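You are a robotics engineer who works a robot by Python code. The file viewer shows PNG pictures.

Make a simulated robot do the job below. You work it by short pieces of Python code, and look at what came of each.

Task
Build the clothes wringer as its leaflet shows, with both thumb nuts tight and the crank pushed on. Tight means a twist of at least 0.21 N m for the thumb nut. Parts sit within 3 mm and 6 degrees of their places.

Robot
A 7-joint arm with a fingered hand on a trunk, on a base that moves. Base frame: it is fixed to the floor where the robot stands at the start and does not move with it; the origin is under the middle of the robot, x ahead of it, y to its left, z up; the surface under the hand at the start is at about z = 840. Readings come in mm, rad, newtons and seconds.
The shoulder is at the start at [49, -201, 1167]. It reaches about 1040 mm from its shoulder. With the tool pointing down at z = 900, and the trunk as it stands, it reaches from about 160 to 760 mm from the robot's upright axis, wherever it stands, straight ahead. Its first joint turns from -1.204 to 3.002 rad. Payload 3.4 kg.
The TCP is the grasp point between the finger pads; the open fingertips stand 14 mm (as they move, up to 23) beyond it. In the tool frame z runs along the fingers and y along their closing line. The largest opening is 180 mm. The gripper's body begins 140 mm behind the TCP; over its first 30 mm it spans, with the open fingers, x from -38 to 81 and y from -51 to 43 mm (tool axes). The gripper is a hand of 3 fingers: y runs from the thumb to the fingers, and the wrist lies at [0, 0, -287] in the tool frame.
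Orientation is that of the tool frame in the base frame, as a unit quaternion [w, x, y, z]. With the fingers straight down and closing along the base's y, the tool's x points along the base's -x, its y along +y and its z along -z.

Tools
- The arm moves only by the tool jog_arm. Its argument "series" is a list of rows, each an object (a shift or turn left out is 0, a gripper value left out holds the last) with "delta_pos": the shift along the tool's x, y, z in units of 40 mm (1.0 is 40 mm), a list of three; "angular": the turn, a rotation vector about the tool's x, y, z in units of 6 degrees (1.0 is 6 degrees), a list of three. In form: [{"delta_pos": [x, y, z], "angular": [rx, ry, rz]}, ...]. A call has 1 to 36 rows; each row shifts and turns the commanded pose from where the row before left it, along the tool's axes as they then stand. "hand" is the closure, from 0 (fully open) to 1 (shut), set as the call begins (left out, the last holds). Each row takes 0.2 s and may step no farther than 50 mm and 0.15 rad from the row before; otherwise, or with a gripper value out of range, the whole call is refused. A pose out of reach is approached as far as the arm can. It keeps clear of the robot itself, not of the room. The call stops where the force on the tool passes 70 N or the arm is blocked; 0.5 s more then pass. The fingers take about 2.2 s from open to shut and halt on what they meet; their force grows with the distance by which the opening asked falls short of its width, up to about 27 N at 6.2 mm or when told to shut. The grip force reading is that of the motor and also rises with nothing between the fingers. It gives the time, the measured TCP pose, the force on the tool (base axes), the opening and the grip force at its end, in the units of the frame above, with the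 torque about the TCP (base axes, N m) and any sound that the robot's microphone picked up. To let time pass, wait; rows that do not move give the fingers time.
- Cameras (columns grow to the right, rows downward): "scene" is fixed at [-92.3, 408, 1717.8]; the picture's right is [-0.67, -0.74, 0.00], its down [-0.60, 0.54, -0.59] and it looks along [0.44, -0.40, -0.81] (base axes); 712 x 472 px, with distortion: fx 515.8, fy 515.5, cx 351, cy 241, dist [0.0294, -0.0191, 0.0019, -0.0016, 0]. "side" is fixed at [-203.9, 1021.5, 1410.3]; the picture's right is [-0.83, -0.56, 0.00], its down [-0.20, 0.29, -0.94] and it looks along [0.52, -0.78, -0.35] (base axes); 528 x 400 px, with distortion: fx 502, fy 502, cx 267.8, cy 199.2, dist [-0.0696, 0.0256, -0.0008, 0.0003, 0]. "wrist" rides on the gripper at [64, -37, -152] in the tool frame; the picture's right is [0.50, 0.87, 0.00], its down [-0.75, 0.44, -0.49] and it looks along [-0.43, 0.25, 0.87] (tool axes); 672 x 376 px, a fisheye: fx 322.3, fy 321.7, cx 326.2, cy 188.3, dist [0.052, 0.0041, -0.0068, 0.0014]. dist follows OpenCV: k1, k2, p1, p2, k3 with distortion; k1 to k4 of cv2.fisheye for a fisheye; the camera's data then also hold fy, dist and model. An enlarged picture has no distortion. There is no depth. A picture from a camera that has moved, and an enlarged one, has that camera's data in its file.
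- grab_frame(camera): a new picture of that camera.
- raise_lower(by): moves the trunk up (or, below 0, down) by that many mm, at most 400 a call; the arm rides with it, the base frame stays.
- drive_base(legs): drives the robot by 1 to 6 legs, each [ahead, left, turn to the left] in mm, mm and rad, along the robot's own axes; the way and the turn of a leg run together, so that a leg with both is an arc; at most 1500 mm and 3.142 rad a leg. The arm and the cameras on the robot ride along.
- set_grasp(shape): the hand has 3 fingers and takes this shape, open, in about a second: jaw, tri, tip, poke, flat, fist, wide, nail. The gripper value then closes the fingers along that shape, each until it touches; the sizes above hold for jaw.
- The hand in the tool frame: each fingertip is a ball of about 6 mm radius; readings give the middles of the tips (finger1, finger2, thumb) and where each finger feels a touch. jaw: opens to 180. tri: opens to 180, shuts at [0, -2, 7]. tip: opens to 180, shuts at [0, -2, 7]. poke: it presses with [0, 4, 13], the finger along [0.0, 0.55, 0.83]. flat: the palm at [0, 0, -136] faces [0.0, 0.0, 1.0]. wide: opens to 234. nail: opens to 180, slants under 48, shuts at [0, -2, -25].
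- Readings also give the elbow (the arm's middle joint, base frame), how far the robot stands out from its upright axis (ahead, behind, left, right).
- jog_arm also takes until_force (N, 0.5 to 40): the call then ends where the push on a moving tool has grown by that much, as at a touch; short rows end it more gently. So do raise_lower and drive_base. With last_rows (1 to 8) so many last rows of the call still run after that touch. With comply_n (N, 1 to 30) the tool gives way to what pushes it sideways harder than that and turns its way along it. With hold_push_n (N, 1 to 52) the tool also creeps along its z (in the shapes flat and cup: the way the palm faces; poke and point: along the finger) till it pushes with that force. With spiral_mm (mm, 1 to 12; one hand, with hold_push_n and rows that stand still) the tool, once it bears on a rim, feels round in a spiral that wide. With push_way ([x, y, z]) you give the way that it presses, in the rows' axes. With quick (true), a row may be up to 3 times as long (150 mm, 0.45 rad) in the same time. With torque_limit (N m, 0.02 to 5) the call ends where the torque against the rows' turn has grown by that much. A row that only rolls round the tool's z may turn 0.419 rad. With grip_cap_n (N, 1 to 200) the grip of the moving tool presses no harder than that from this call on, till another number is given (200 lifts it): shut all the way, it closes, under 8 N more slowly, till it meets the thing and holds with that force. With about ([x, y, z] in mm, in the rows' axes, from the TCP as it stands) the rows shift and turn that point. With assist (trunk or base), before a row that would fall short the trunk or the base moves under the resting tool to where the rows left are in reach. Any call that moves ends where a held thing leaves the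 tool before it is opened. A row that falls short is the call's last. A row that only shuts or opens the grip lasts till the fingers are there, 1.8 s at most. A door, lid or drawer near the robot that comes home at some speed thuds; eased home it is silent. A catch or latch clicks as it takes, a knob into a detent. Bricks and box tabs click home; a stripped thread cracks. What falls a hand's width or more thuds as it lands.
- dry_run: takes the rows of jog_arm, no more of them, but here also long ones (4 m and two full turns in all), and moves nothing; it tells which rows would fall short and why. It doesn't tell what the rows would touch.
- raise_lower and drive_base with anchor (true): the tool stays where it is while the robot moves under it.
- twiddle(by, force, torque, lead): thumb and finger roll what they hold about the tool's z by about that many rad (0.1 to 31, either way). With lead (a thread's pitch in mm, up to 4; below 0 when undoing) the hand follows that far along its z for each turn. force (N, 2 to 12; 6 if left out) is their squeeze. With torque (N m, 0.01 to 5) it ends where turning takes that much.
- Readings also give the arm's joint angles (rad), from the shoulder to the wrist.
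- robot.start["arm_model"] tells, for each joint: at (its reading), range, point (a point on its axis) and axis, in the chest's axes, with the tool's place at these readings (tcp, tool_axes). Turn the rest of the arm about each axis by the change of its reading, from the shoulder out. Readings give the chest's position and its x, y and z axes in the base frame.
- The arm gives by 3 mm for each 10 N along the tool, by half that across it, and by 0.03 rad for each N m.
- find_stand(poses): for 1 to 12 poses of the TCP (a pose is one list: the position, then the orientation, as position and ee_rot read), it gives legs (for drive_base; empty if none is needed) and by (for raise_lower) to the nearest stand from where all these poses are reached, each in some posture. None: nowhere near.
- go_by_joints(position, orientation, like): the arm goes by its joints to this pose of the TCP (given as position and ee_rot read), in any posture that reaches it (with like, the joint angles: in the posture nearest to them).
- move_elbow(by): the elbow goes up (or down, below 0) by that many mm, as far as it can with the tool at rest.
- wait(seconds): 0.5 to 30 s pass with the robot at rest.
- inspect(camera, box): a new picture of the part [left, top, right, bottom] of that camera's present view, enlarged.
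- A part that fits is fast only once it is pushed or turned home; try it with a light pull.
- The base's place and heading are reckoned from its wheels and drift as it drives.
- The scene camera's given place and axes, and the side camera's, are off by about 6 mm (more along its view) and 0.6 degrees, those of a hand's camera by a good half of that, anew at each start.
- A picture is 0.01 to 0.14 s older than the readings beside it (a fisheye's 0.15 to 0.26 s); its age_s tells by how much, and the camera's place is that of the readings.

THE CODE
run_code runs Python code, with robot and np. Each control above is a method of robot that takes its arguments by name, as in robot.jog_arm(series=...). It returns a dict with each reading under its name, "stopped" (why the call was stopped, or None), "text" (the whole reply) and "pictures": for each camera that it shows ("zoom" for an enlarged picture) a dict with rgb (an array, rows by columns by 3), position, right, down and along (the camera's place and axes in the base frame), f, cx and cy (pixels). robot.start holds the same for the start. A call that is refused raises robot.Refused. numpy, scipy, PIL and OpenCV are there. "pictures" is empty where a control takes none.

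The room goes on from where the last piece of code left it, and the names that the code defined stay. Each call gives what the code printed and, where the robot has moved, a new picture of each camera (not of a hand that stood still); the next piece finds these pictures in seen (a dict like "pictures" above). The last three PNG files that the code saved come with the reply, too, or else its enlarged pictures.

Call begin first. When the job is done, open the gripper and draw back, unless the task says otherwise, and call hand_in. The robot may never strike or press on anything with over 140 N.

Request:
begin()

```text
The code runs in /workdir/runs/start0.
clock: 0.0
position: [513.5, 102.8, 1175.1]
ee_rot: [0.001, 0.0, 1.0, 0.001]
contact_force: [1.4, 0.7, -0.1]
wrist_torque: [-0.02, 0.03, 0.0]
width: 180.1
finger_force: 0.0
shape: jaw
fingertips: [[82.6, 48.3, 7.8], [-83.3, 47.9, 6.5], [-0.6, -95.8, 7.3]]
joint angles: [1.995, 0.103, -1.159, 1.522, 1.904, -2.011, -0.009]
elbow: [410.0, -208.9, 1303.1]
trunk travel left (down, up): [-275.0, 267.0]
robot x, y, heading: [-1.5, -2.5, 0.001]
stands out: [606.0, 256.0, 238.0, 287.0]
chest position: [32.5, -2.5, 1168.3]
chest axes: [[0.995, 0.0002, -0.0995], [0.0, 1.0, 0.0018], [0.0995, -0.0017, 0.995]]
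at 0 s; pictures: scene, wrist, side
```

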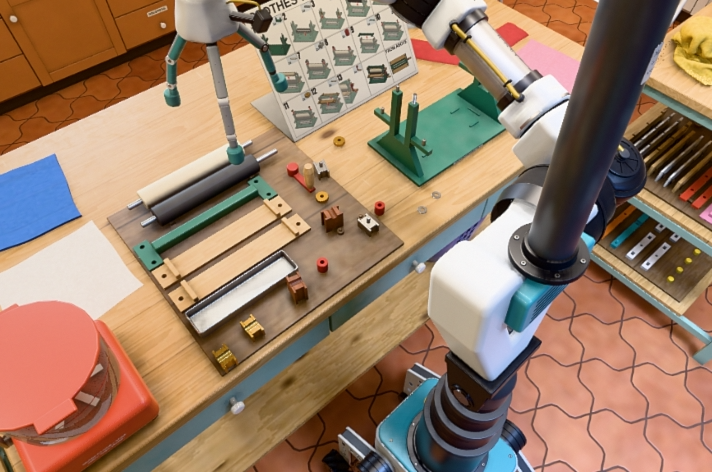

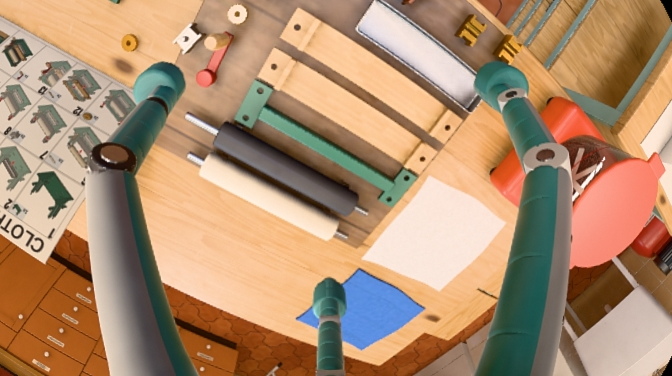

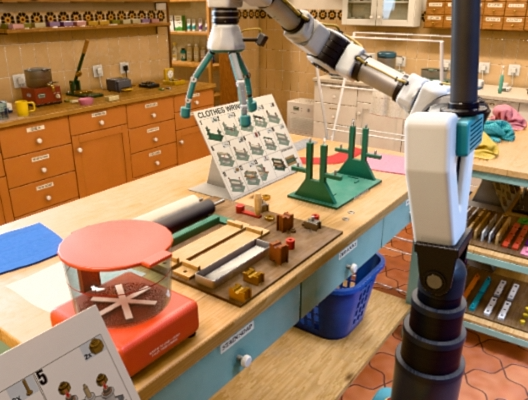

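```python
import numpy as np, cv2, os
from PIL import Image
print(os.getcwd())
print({k:v for k,v in robot.start.items() if k not in ('pictures','text')})
for c,p in robot.start['pictures'].items():
    print(c,{k:v for k,v in p.items() if k!='rgb'})
r=robot.inspect(camera='side',box=[180,85,315,205])
print({k:v for k,v in r['pictures']['zoom'].items() if k!='rgb'}, r['pictures']['zoom']['rgb'].shape)
r=robot.inspect(camera='scene',box=[250,0,430,145])
r=robot.inspect(camera='scene',box=[360,60,520,200])
```

```text
/workdir/runs/start0
{'stopped': None, 'clock': 0.0, 'position': [513.5, 102.8, 1175.1], 'ee_rot': [0.001, 0.0, 1.0, 0.001], 'contact_force': [1.4, 0.7, -0.1], 'wrist_torque': [-0.02, 0.03, 0.0], 'width': 180.1, 'finger_force': 0.0, 'shape': 'jaw', 'fingertips': [[82.6, 48.3, 7.8], [-83.3, 47.9, 6.5], [-0.6, -95.8, 7.3]], 'joint angles': [1.995, 0.103, -1.159, 1.522, 1.904, -2.011, -0.009], 'elbow': [410.0, -208.9, 1303.1], 'trunk travel left (down, up)': [-275.0, 267.0], 'robot x, y, heading': [-1.5, -2.5, 0.001], 'stands out': [606.0, 256.0, 238.0, 287.0], 'chest position': [32.5, -2.5, 1168.3], 'chest axes': [[0.995, 0.0002, -0.0995], [0.0, 1.0, 0.0018], [0.0995, -0.0017, 0.995]], 'arm_model': {'at': [1.99421, 0.10297, -1.15872, 1.5221, 1.90485, -2.0101, -0.0082], 'range': [[-1.15192, 2.96706], [-0.40143, 2.56563], [-2.56563, 2.56563], [0.03491, 2.51327], [-2.86234, 2.86234], [-2.00713, 2.00713], [-3.00197, 3.00197]], 'point': [[15.6, -124.0, 0.5], [15.6, -198.9, 0.6], [120.1, -210.7, 48.2], [361.4, -209.0, 172.2], [386.4, -110.7, 232.7], [443.8, 107.6, 341.3], [449.4, 107.5, 286.6]], 'axis': [[-0.0002, -1.0, 0.0017], [0.4142, -0.0017, -0.9102], [0.9053, -0.1023, 0.4122], [-0.4171, -0.3969, 0.8176], [-0.0359, 0.9061, 0.4216], [0.9947, -0.0083, 0.1024], [0.1024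, -0.0024, -0.9947]], 'slides': [False, False, False, False, False, False, False], 'tcp': [473.2, 106.9, 55.6], 'tool_axes': [[-0.9947, 0.0, -0.1024], [0.0003, 1.0, -0.0024], [0.1024, -0.0024, -0.9947]]}}
scene {'position': array([ -92.3,  408. , 1717.8]), 'right': array([-0.6732, -0.7395,  0.    ]), 'down': array([-0.5977,  0.5442, -0.5887]), 'along': array([ 0.4353, -0.3963, -0.8083]), 'f': 515.8, 'cx': 351.0, 'cy': 241.0, 'fy': 515.5, 'dist': array([ 0.0294, -0.0191,  0.0019, -0.0016,  0.    ]), 'model': 'radial', 'age_s': 0.043}
wrist {'position': array([ 450.4,   65. , 1326.5]), 'right': array([-0.5   ,  0.866 ,  0.0011]), 'down': array([0.7541, 0.4347, 0.4924]), 'along': array([ 0.4259,  0.247 , -0.8704]), 'f': 322.3, 'cx': 326.2, 'cy': 188.3, 'fy': 321.7, 'dist': array([ 0.052 ,  0.0041, -0.0068,  0.0014]), 'model': 'fisheye', 'age_s': 0.241}
side {'position': array([-203.9, 1021.5, 1410.3]), 'right': array([-0.8311, -0.5561,  0.    ]), 'down': array([-0.1972,  0.2947, -0.935 ]), 'along': array([ 0.52  , -0.7771, -0.3546]), 'f': 502.0, 'cx': 267.8, 'cy': 199.2, 'fy': 502.0, 'dist': array([-0.0696,  0.0256, -0.0008,  0.0003,  0.    ]), 'model': 'radial', 'age_s': 0.023}
{'position': array([-203.9, 1021.5, 1410.3]), 'right': array([-0.8311, -0.5561,  0.    ]), 'down': array([-0.1972,  0.2947, -0.935 ]), 'along': array([ 0.52  , -0.7771, -0.3546]), 'f': 1661.1, 'cx': 331.6, 'cy': 379.8, 'age_s': 0.023} (399, 528, 3)
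at 0 s; pictures: 002_zoom.png, 003_zoom.png, 004_zoom.png
```

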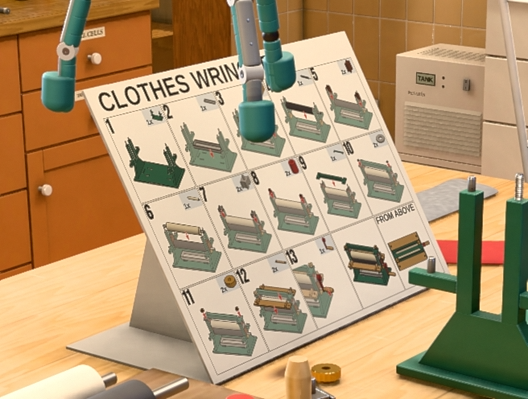

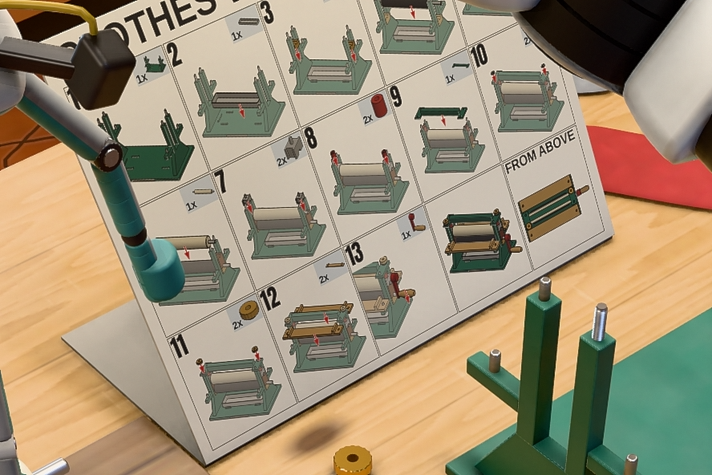

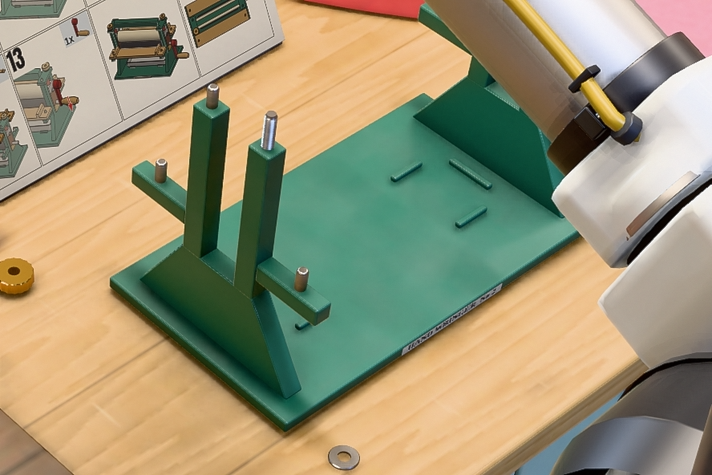

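```python
r=robot.inspect(camera='scene',box=[270,125,450,245])
r=robot.inspect(camera='scene',box=[170,240,350,380])
r=robot.inspect(camera='scene',box=[110,130,320,330])
```

```text
at 0 s; pictures: 005_zoom.png, 006_zoom.png, 007_zoom.png
```

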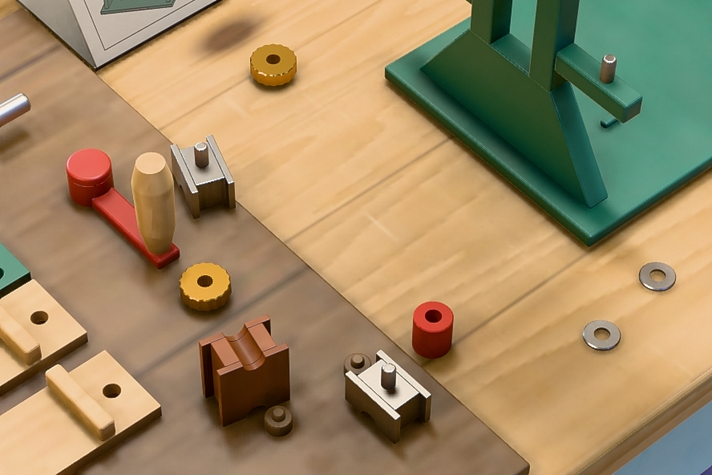

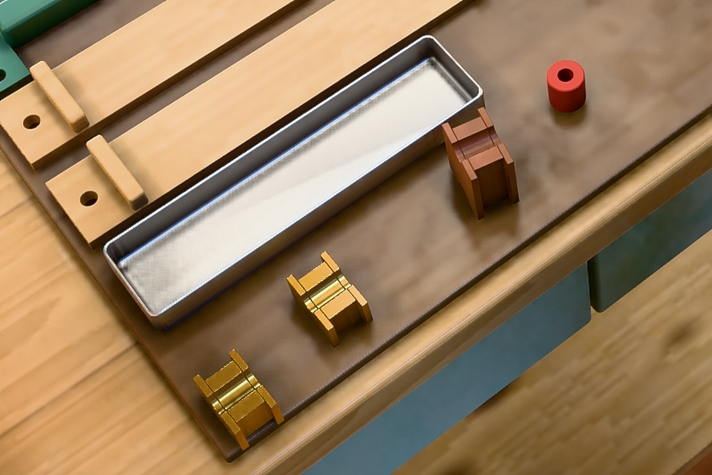

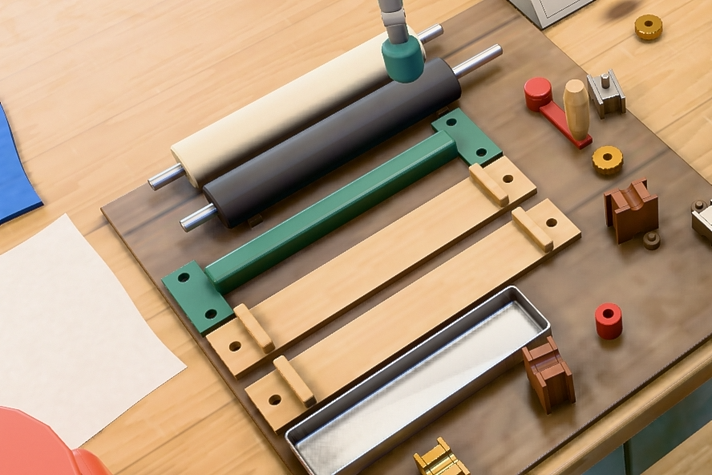

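```python
from scipy.spatial.transform import Rotation as Rot
from scipy.optimize import least_squares
np.set_printoptions(precision=2,suppress=True,linewidth=160)
def q2R(q): return Rot.from_quat([q[1],q[2],q[3],q[0]]).as_matrix()
def R2q(R):
    x,y,z,w=Rot.from_matrix(R).as_quat(); return [w,x,y,z]
def camR(p): return np.array([p['right'],p['down'],p['along']]).T
def Kof(p): return np.array([[p['f'],0,p['cx']],[0,p.get('fy',p['f']),p['cy']],[0,0,1.]])
def ray(p,uv):
    uv=np.array(uv,float).reshape(-1,1,2); K=Kof(p)
    if p.get('model')=='fisheye': n=cv2.fisheye.undistortPoints(uv,K,np.array(p['dist'],float))
    elif 'dist' in p: n=cv2.undistortPoints(uv,K,np.array(p['dist'],float))
    else: n=cv2.undistortPoints(uv,K,None)
    n=n.reshape(-1,2); d=np.c_[n,np.ones(len(n))]@camR(p).T
    return d/np.linalg.norm(d,axis=1,keepdims=True)
def onz(p,uv,z):
    d=ray(p,uv); o=np.array(p['position'],float); t=(z-o[2])/d[:,2]
    return np.squeeze(o+d*t[:,None])
def proj(p,P):
    P=np.array(P,float).reshape(-1,3); c=(P-p['position'])@camR(p); K=Kof(p)
    if p.get('model')=='fisheye': uv=cv2.fisheye.projectPoints(c.reshape(-1,1,3),np.zeros(3),np.zeros(3),K,np.array(p['dist'],float))[0]
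    else: uv=cv2.projectPoints(c,np.zeros(3),np.zeros(3),K,np.array(p.get('dist',np.zeros(5)),float))[0]
    return np.squeeze(uv)
def tri(obs):
    A=np.zeros((3,3));b=np.zeros(3);L=[]
    for p,uv in obs:
        d=ray(p,uv)[0];o=np.array(p['position'],float);M=np.eye(3)-np.outer(d,d);A+=M;b+=M@o;L.append((M,o))
    X=np.linalg.solve(A,b); return X,[round(float(np.linalg.norm(M@(X-o))),2) for M,o in L]
S0=robot.start['pictures']['scene'];D0=robot.start['pictures']['side'];W0=robot.start['pictures']['wrist']
for n,uv in dict(leafBL=(296,141),leafBR=(417,73),fr1=(368,143),fr2=(420,186),fr3=(461,90),mat1=(108,218),mat2=(222,377),mat3=(404,245),washer=(436,195),w2=(422,210),nut=(339,141)).items():
    print(n,onz(S0,uv,840))
print(tri([(S0,(296,141)),(D0,(236,200))]))
print(tri([(S0,(417,73)),(D0,(305,170))]))
print(robot.start['text'])
```

```text
leafBL [ 695.32 -127.03  840.  ]
leafBR [ 681.79 -543.07  840.  ]
fr1 [ 571.65 -252.75  840.  ]
fr2 [ 389.33 -243.59  840.  ]
fr3 [ 551.91 -576.27  840.  ]
mat1 [779.68 323.93 840.  ]
mat2 [314.33 344.35 840.  ]
mat3 [298.07 -97.48 840.  ]
washer [ 346.41 -250.32  840.  ]
w2 [ 337.67 -194.94  840.  ]
nut [ 624.57 -204.99  840.  ]
(array([ 670.86, -110.88,  866.56]), [0.52, 0.52])
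(array([ 668.55, -528.1 ,  853.75]), [0.93, 0.93])
clock: 0.0
position: [513.5, 102.8, 1175.1]
ee_rot: [0.001, 0.0, 1.0, 0.001]
contact_force: [1.4, 0.7, -0.1]
wrist_torque: [-0.02, 0.03, 0.0]
width: 180.1
finger_force: 0.0
shape: jaw
fingertips: [[82.6, 48.3, 7.8], [-83.3, 47.9, 6.5], [-0.6, -95.8, 7.3]]
joint angles: [1.995, 0.103, -1.159, 1.522, 1.904, -2.011, -0.009]
elbow: [410.0, -208.9, 1303.1]
trunk travel left (down, up): [-275.0, 267.0]
robot x, y, heading: [-1.5, -2.5, 0.001]
stands out: [606.0, 256.0, 238.0, 287.0]
chest position: [32.5, -2.5, 1168.3]
chest axes: [[0.995, 0.0002, -0.0995], [0.0, 1.0, 0.0018], [0.0995, -0.0017, 0.995]]
at 0 s; pictures: none, as the robot has not moved
```

```python
class ST: pass
st=ST(); st.r=robot.start
def upd(r):
    st.r=r; st.p=np.array(r['position'],float); st.R=q2R(r['ee_rot']); return r
upd(robot.start)
def brief(r=None):
    r=r or st.r
    R=q2R(r['ee_rot'])
    print('t',r['clock'],'pos',r['position'],'yaw %.1f'%np.degrees(np.arctan2(-R[0,1],R[1,1])),'z',np.round(R[:,2],3),'F',r['contact_force'],'T',r['wrist_torque'],'w',r['width'],'g',r['finger_force'],'stop',r['stopped'], {k:r[k] for k in r if k in('sound','sounds','touch','touches')})
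RD=np.array([[-1,0,0],[0,1,0],[0,0,-1.]])
def Rz(a): return Rot.from_euler('z',a,degrees=True).as_matrix()
def Ry(a): return Rot.from_euler('y',a,degrees=True).as_matrix()
def Rx(a): return Rot.from_euler('x',a,degrees=True).as_matrix()
def down(yaw): return Rz(yaw)@RD
def mkrows(p0,R0,p1,R1,step=35.,ast=0.11):
    p0=np.array(p0,float);p1=np.array(p1,float)
    rv=Rot.from_matrix(R0.T@R1).as_rotvec()
    n=int(max(1,np.ceil(np.linalg.norm(p1-p0)/step),np.ceil(np.linalg.norm(rv)/ast)))
    rows=[];R=R0.copy()
    for i in range(n):
        d=R.T@(p1-p0)/n
        rows.append({'delta_pos':[float(x) for x in d/40],'angular':[float(x) for x in rv/n/np.radians(6)]})
        R=R@Rot.from_rotvec(rv/n).as_matrix()
    return rows
def jog(rows,**kw):
    r=None
    for i in range(0,len(rows),36):
        r=upd(robot.jog_arm(series=rows[i:i+36],**kw))
        if r['stopped']: break
    return r
def goto(p=None,R=None,step=35.,ast=0.11,v=True,**kw):
    p=st.p if p is None else np.array(p,float); R=st.R if R is None else R
    r=jog(mkrows(st.p,st.R,p,R,step,ast),**kw)
    if v: brief(r)
    return r
def dry(p,R):
    return robot.dry_run(series=mkrows(st.p,st.R,p,R))['text']
Rl=Ry(-22)@down(-30)
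print(dry([500,-330,1200],Rl))
goto([500,-330,1200],Rl)
print(st.r['text'])
```

```text
every row is in reach
fingertips at the last pose, as now bent (base frame): [[457.0, -246.0, 1177.0], [590.0, -329.0, 1231.0], [457.0, -412.0, 1177.0]]
t 3.9 pos [497.9, -329.0, 1200.8] yaw -28.2 z [ 0.37 -0.   -0.93] F [-0.2, 0.0, -0.3] T [0.02, -0.01, 0.0] w 180.1 g 0.1 stop None {}
clock: 3.9
position: [497.9, -329.0, 1200.8]
ee_rot: [0.181, 0.254, 0.949, 0.047]
contact_force: [-0.2, 0.0, -0.3]
wrist_torque: [0.02, -0.01, 0.0]
width: 180.1
finger_force: 0.1
shape: jaw
fingertips: [[82.6, 48.3, 7.8], [-83.3, 47.9, 6.5], [-0.6, -95.8, 7.3]]
joint angles: [2.323, 1.204, -1.428, 2.136, 1.874, -1.857, -0.07]
elbow: [179.0, -550.1, 1271.5]
joints allow a turn about the tool's z of: [3.142, -2.967]
trunk travel left (down, up): [-275.0, 267.0]
robot x, y, heading: [-1.5, -2.5, 0.001]
stands out: [598.0, 256.0, 238.0, 630.0]
chest position: [32.1, -5.9, 1168.0]
chest axes: [[0.9951, 0.0005, -0.0986], [0.0, 1.0, 0.0052], [0.0987, -0.0051, 0.9951]]
at 4 s; pictures: scene, wrist, side
```

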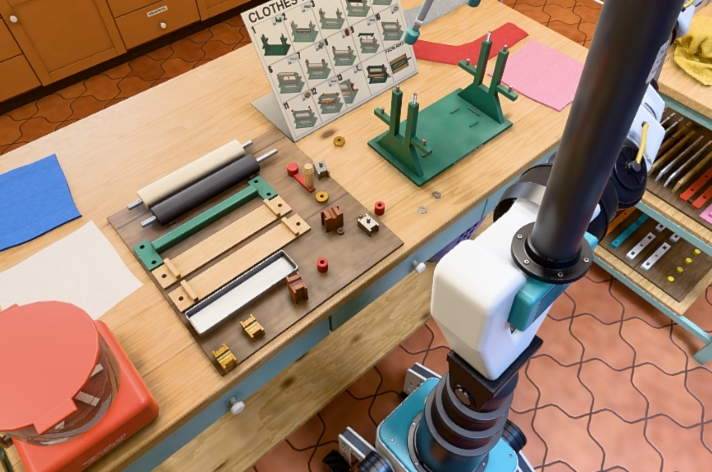

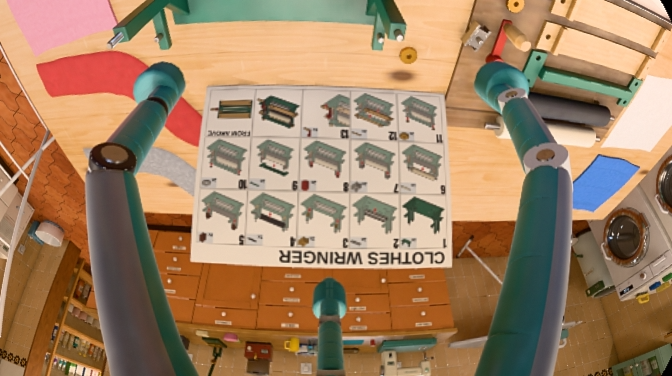

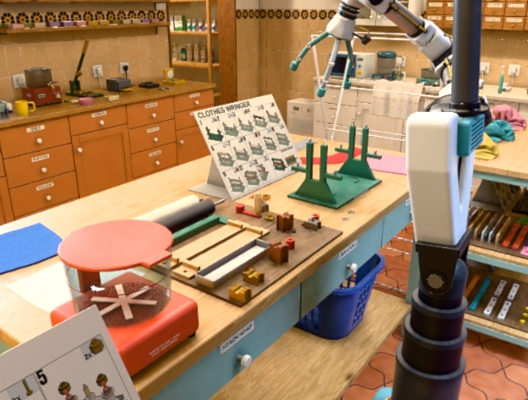

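```python
def zoom(cam,box): 
    box=[int(round(b)) for b in box]
    return robot.inspect(camera=cam,box=box)['pictures']['zoom']
def save(img,name,scale=1):
    if scale!=1: img=cv2.resize(img,None,fx=scale,fy=scale,interpolation=cv2.INTER_CUBIC)
    Image.fromarray(img).save(name)
ims=[]
for box in ([340,185,456,255],[265,185,380,255],[188,185,300,255]):
    ims.append(zoom('wrist',box)['rgb'][::-1,::-1])
    save(ims[-1].copy(),'a%d.png'%len(ims),1.8)
```

```text
at 4 s; pictures: a1.png, a2.png, a3.png
```

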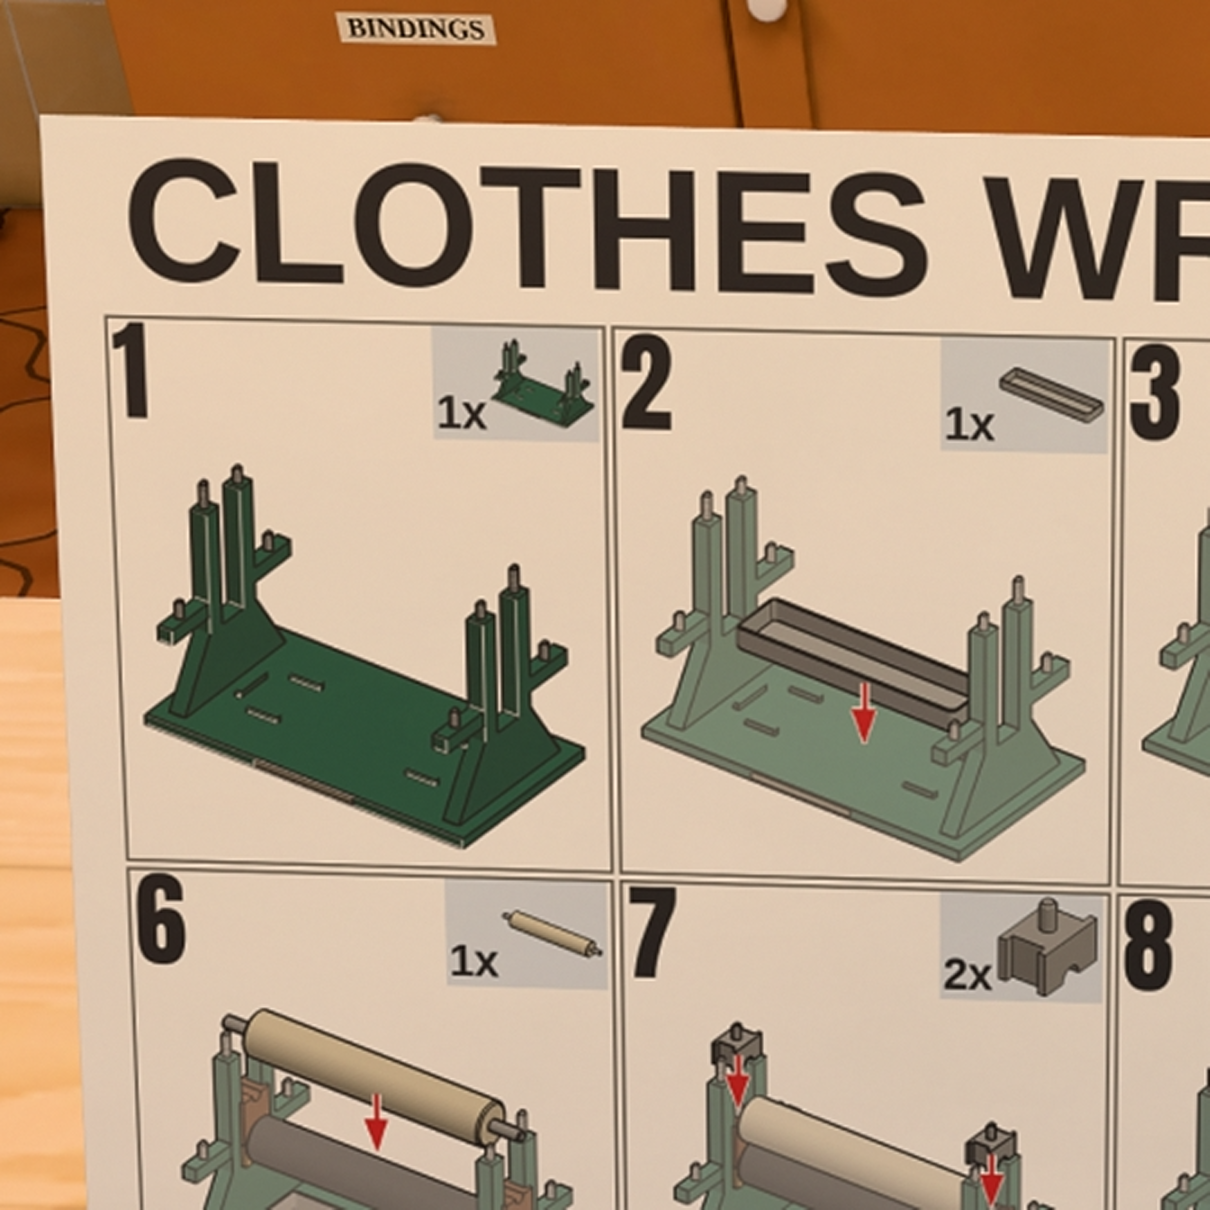

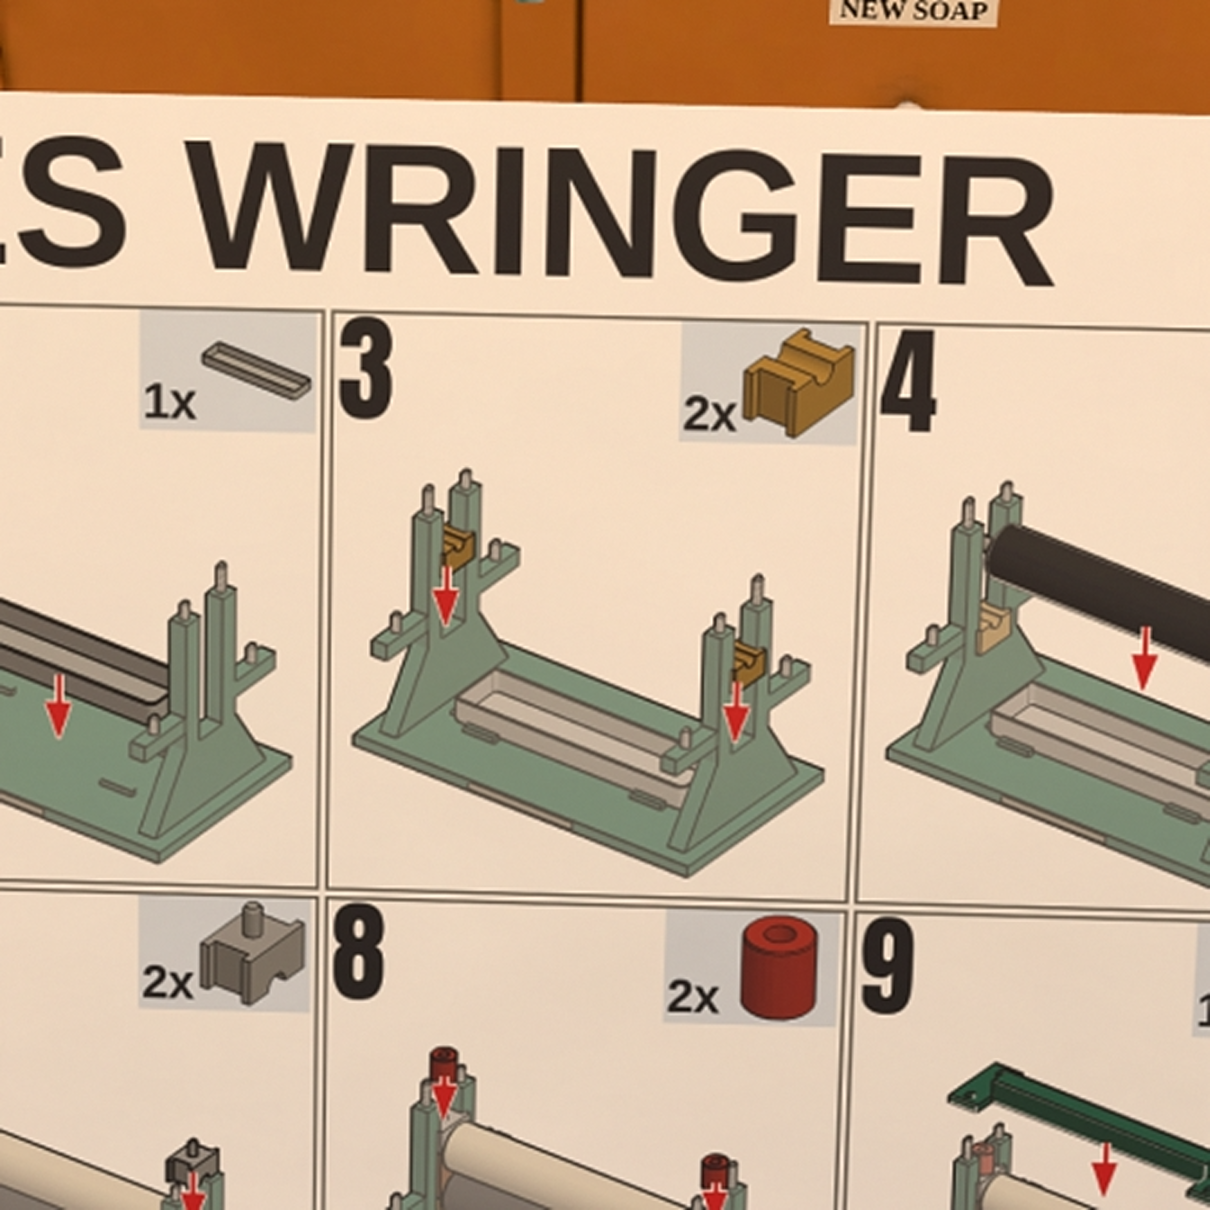

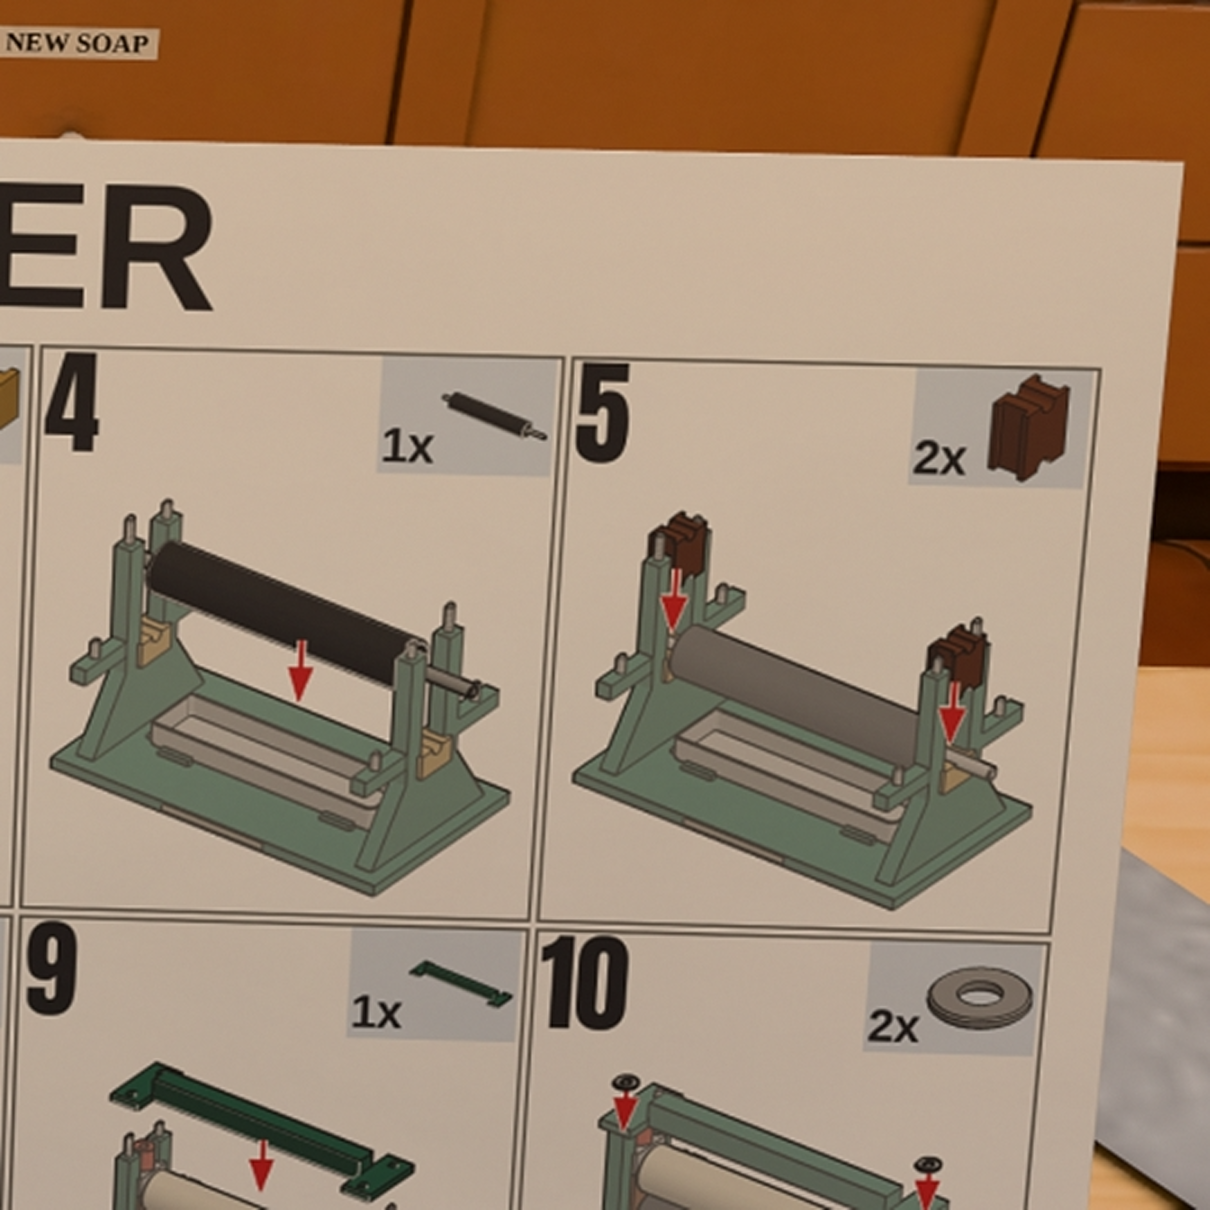

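```python
ims=[]
for box in ([345,88,450,193],[275,88,380,193],[195,86,302,193]):
    ims.append(zoom('wrist',box)['rgb'][::-1,::-1])
    save(ims[-1].copy(),'a%d.png'%len(ims),1.8)
```

```text
at 4 s; pictures: a1.png, a2.png, a3.png
```

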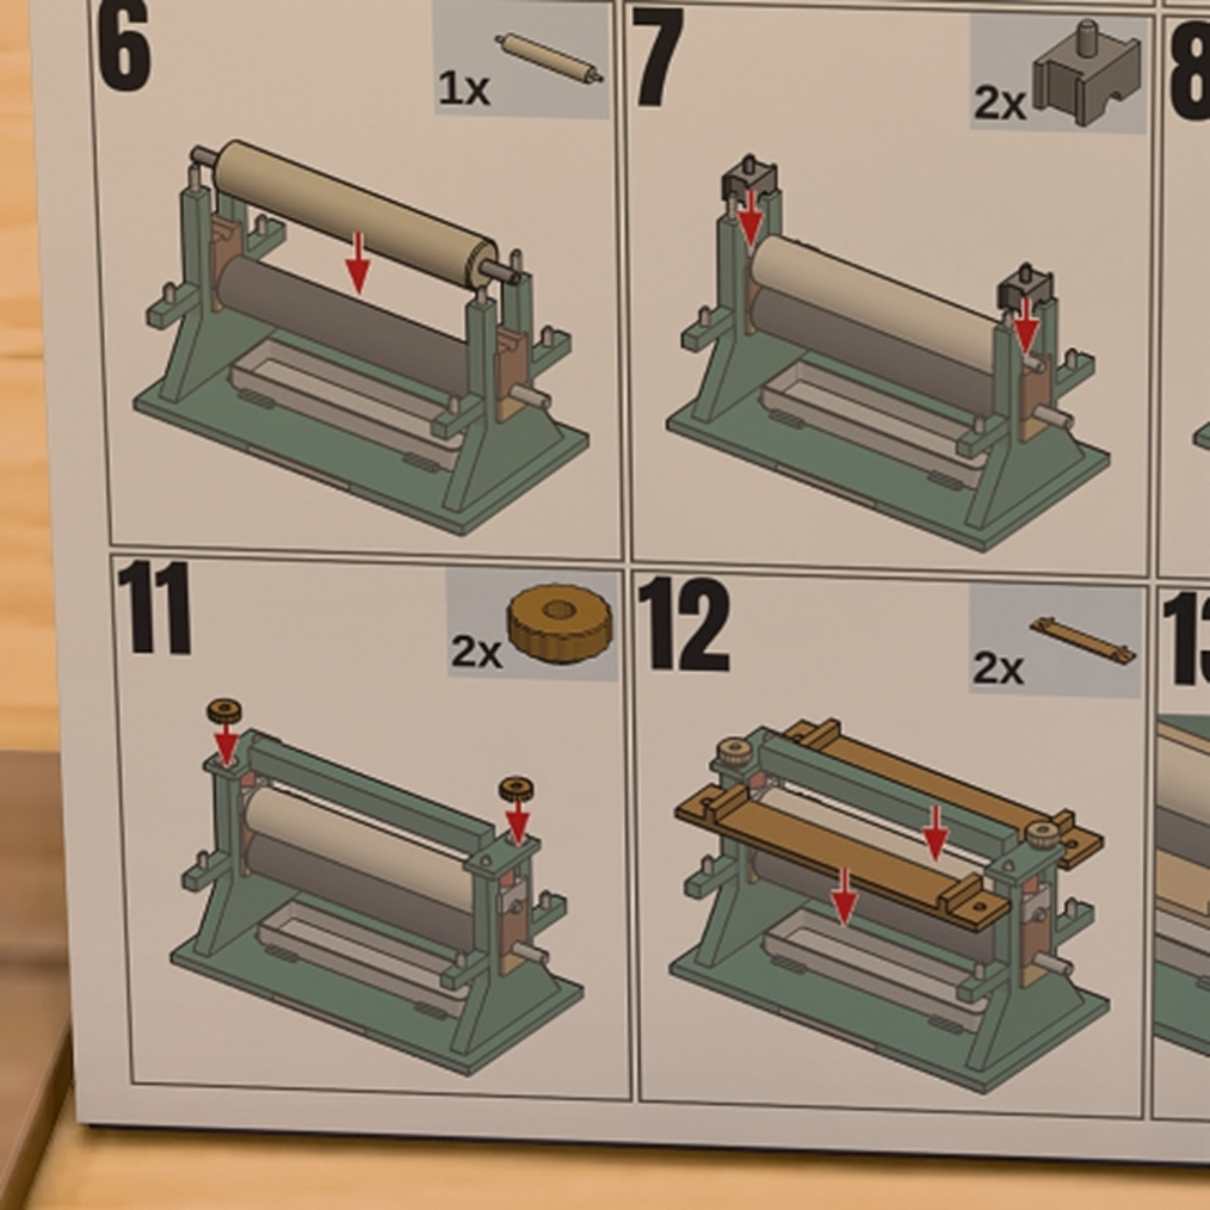

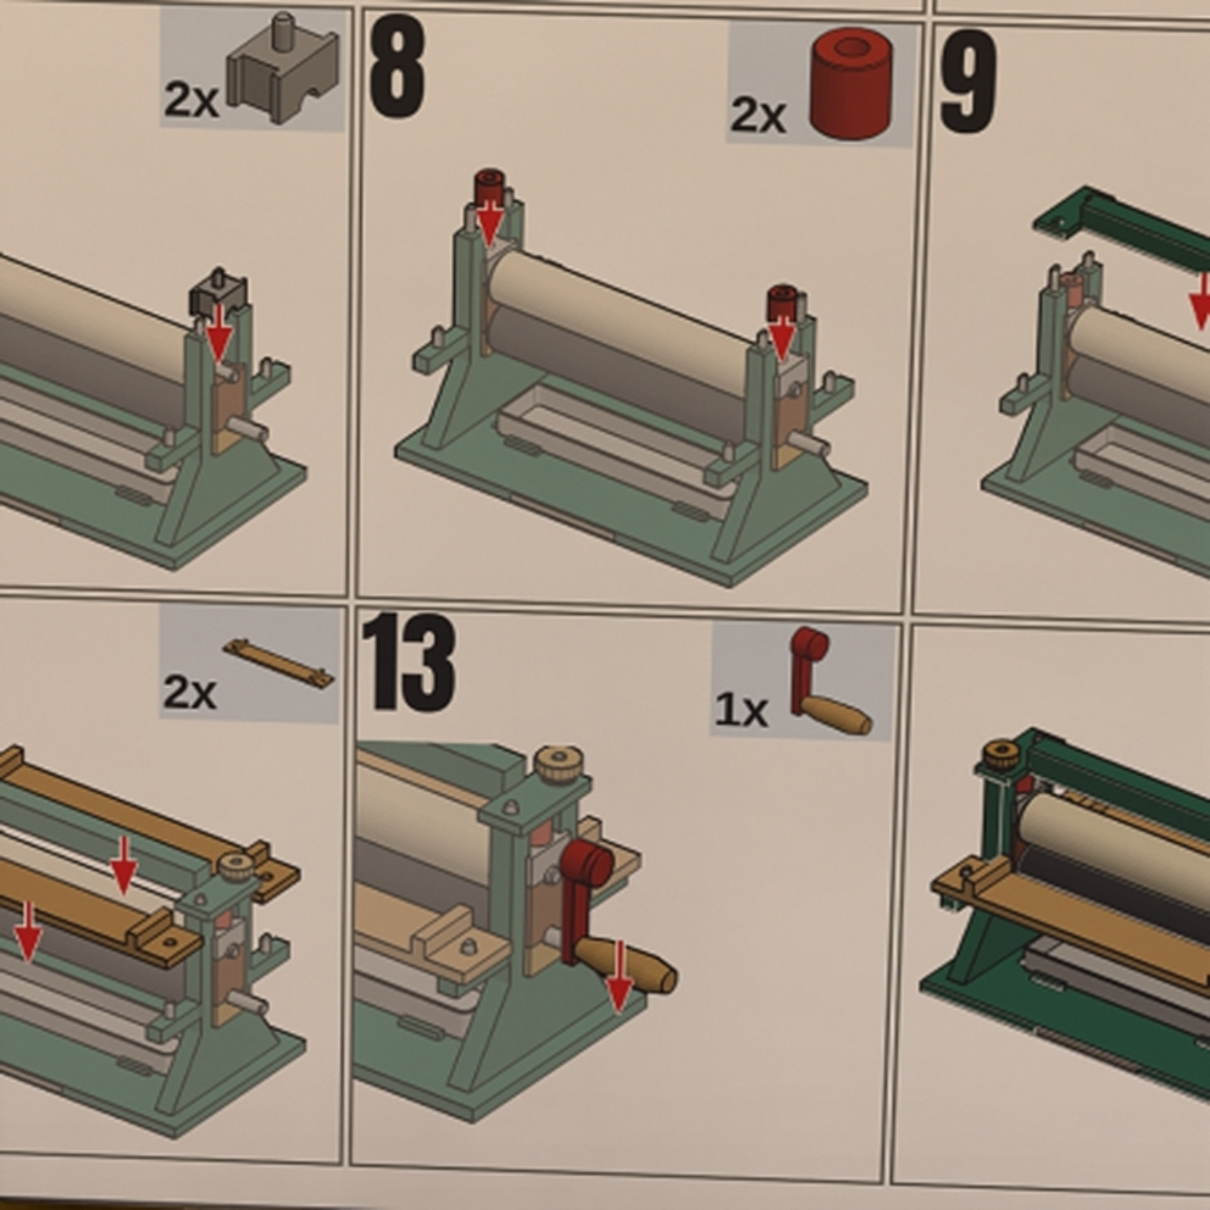

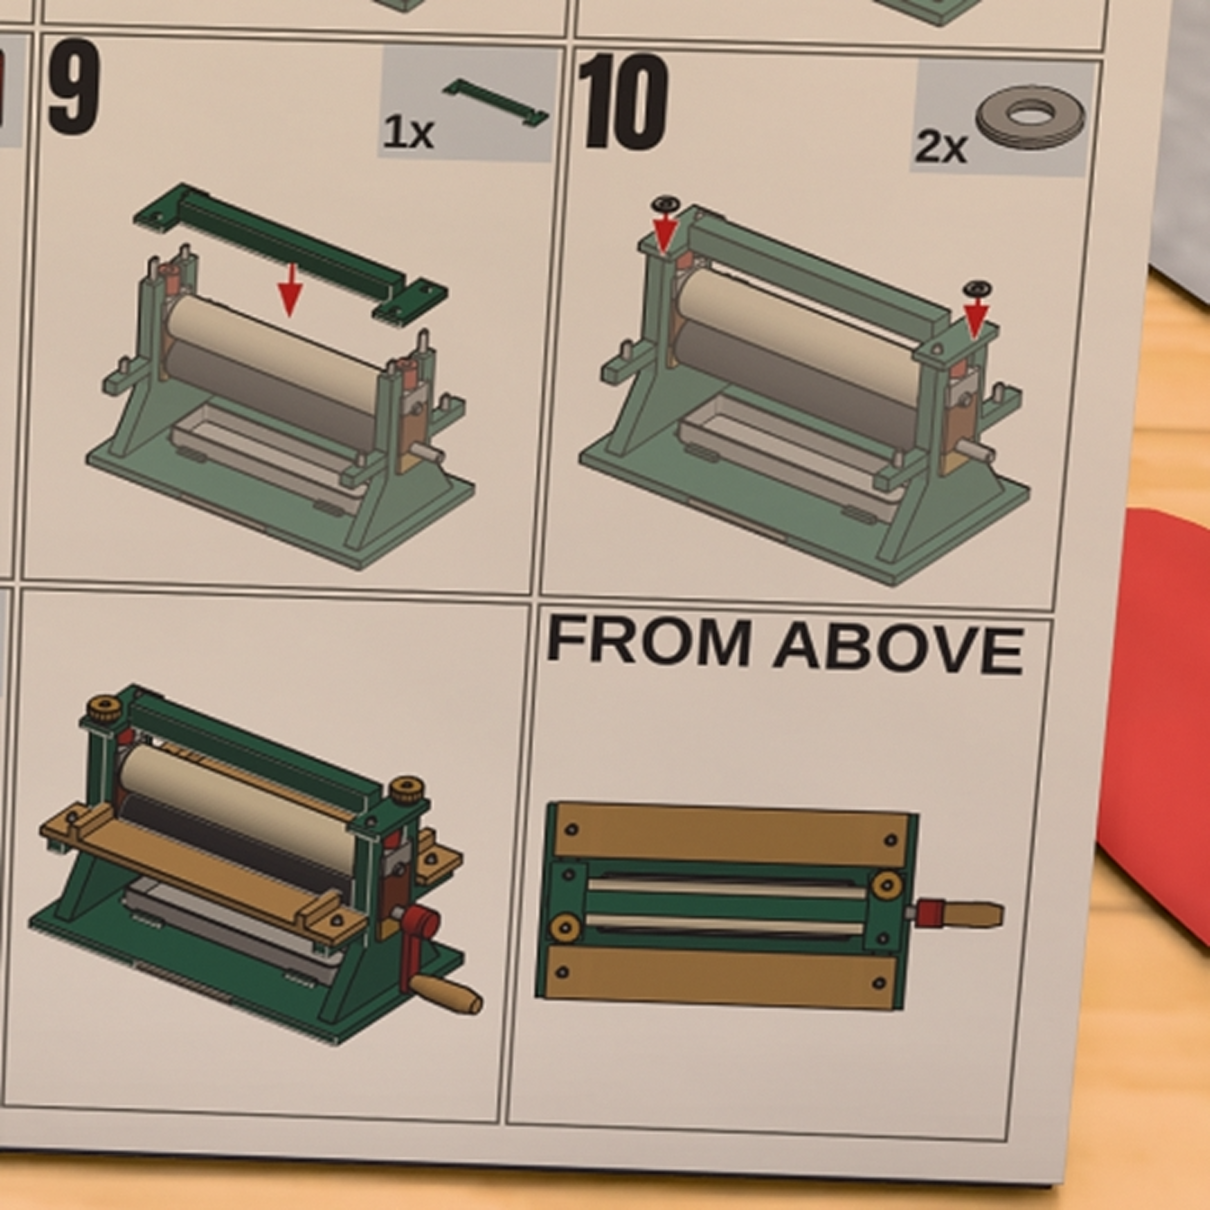

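```python
ims=[]
for box in ([300,88,356,144],[252,86,308,142],[204,86,260,142]):
    ims.append(zoom('wrist',box)['rgb'][::-1,::-1])
    save(ims[-1].copy(),'a%d.png'%len(ims),1.5)
```

```text
at 4 s; pictures: a1.png, a2.png, a3.png
```

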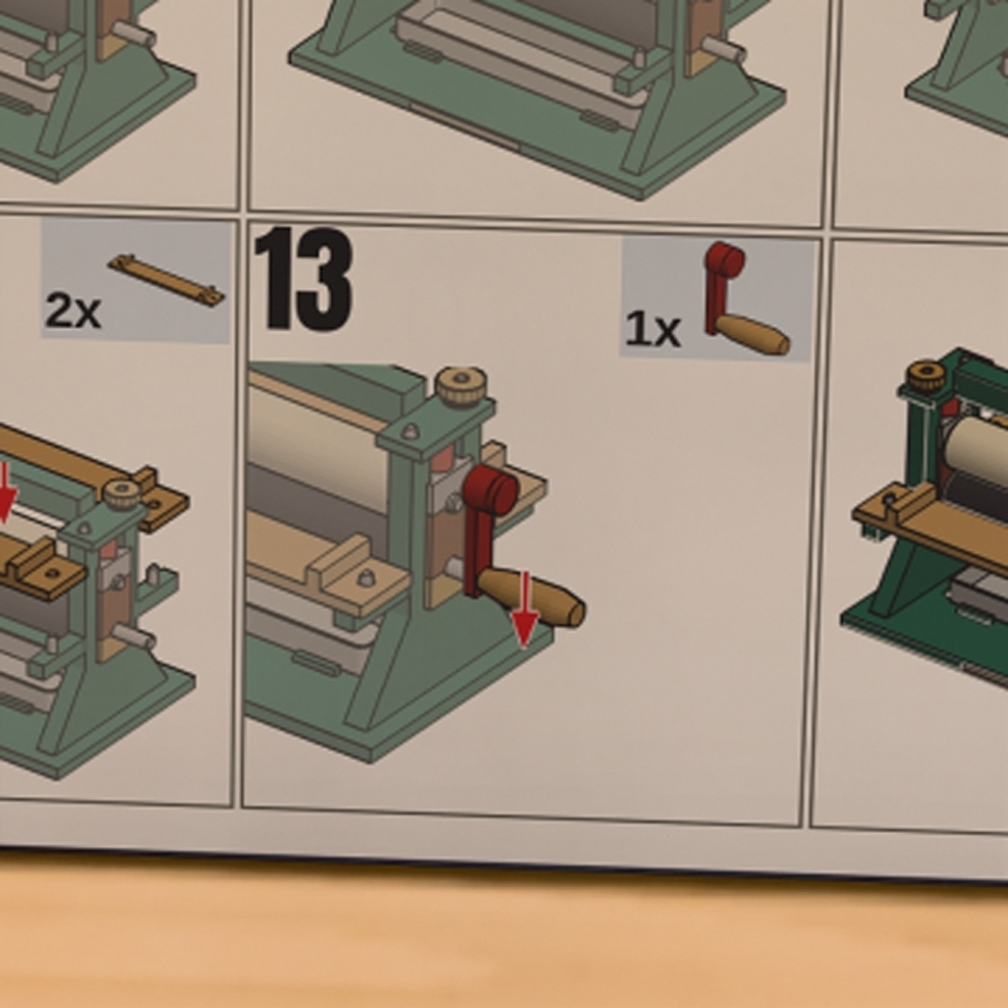

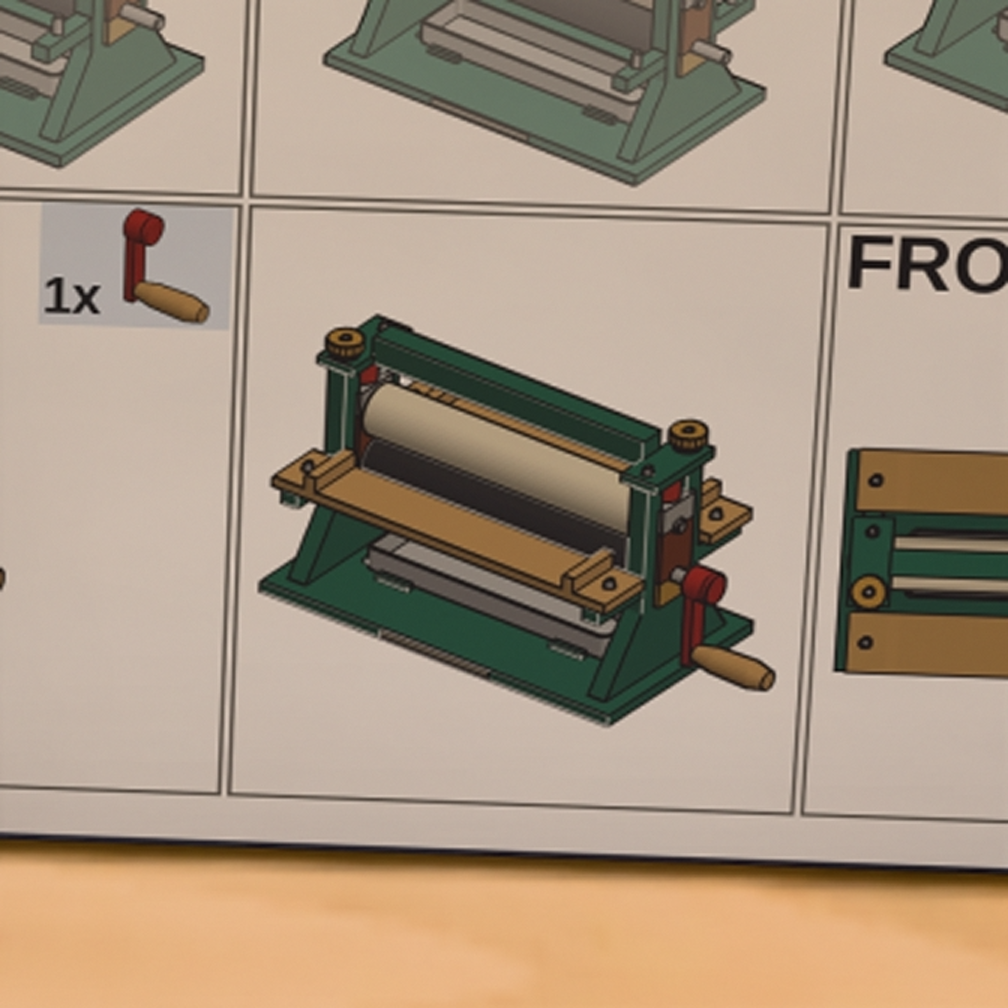

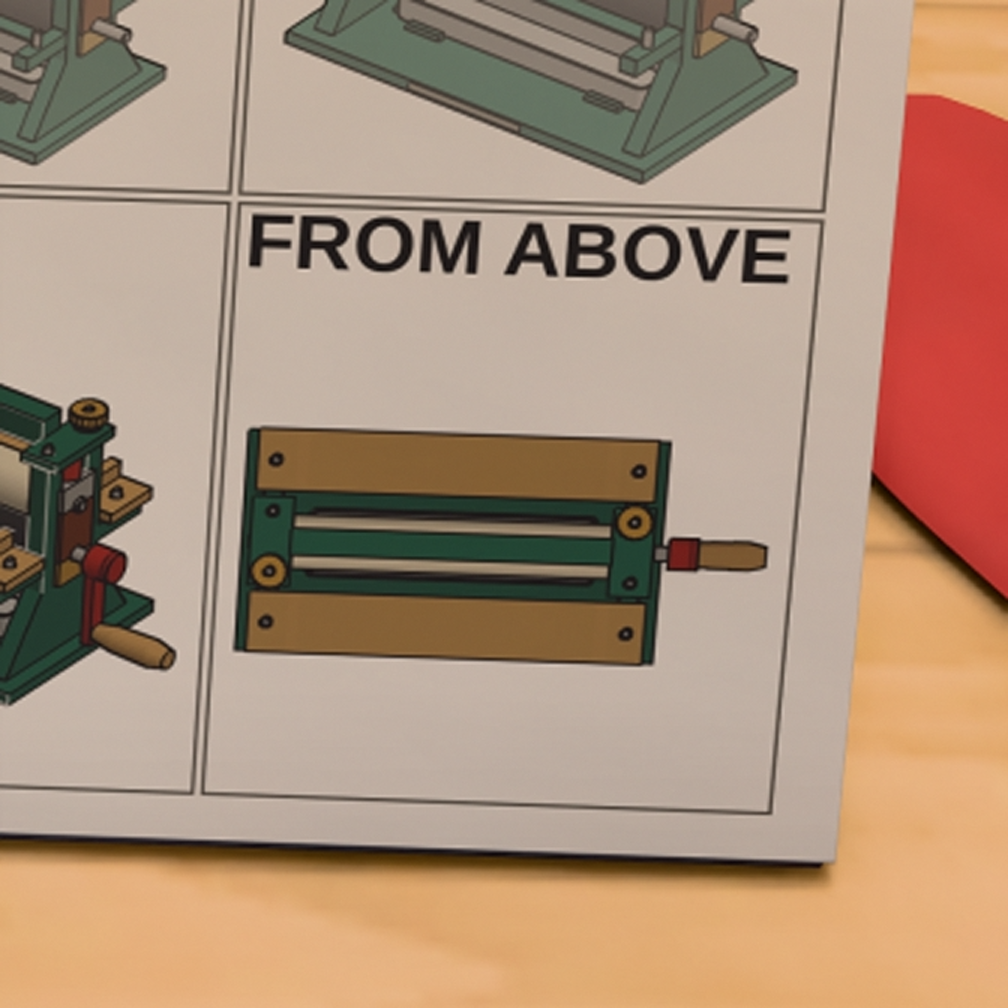

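```python
goto([480,0,1150],down(0))
Z=[{'delta_pos':[0,0,0]}]
shapes={}
for sh in ('jaw','tip','nail'):
    upd(robot.set_grasp(shape=sh))
    print(sh,st.r['width'],st.r['fingertips'])
    shapes[sh]=[]
    for h in (0.2,0.4,0.6,0.7,0.8,0.9,0.95,1.0):
        r=upd(robot.jog_arm(series=Z*2,hand=h))
        print('  ',h,r['width'],r['fingertips'],r['finger_force'],r['clock'])
        shapes[sh].append((h,r['width'],r['fingertips']))
        if h==0.8:
            save(np.hstack([r['pictures']['wrist']['rgb'],cv2.resize(zoom('scene',[180,0,330,140])['rgb'],(564,376))]),'h_%s.png'%sh)
```

```text
t 7.2 pos [483.8, 1.7, 1149.6] yaw -0.1 z [ 0.01 -0.   -1.  ] F [0.5, -0.3, 0.8] T [0.01, -0.04, -0.01] w 180.1 g 0.1 stop None {}
jaw 180.1 [[82.6, 48.3, 7.8], [-83.3, 47.9, 6.5], [-0.6, -95.8, 7.3]]
   0.2 143.7 [[67.7, 39.4, 6.9], [-67.5, 38.6, 6.9], [-0.5, -78.0, 6.9]] 0.1 10.7
   0.4 106.3 [[52.0, 30.2, 6.9], [-52.6, 30.0, 7.8], [-0.6, -60.0, 6.8]] 0.1 12.0
   0.6 71.8 [[37.4, 21.2, 6.8], [-37.0, 21.8, 6.8], [-0.4, -41.4, 7.2]] 0.1 13.5
   0.7 53.7 [[28.5, 17.4, 7.8], [-29.1, 16.6, 8.2], [-0.7, -33.0, 7.0]] 0.0 14.8
   0.8 35.8 [[20.4, 12.5, 7.0], [-18.9, 12.1, 6.8], [-0.4, -24.1, 6.8]] 0.0 16.1
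Traceback (most recent call last):
  File "code8", line 14, in <module>
    save(np.hstack([r['pictures']['wrist']['rgb'],cv2.resize(zoom('scene',[180,0,330,140])['rgb'],(564,376))]),'h_%s.png'%sh)
                    ~~~~~~~~~~~~~^^^^^^^^^
KeyError: 'wrist'
at 16 s; pictures: scene, wrist, side
```

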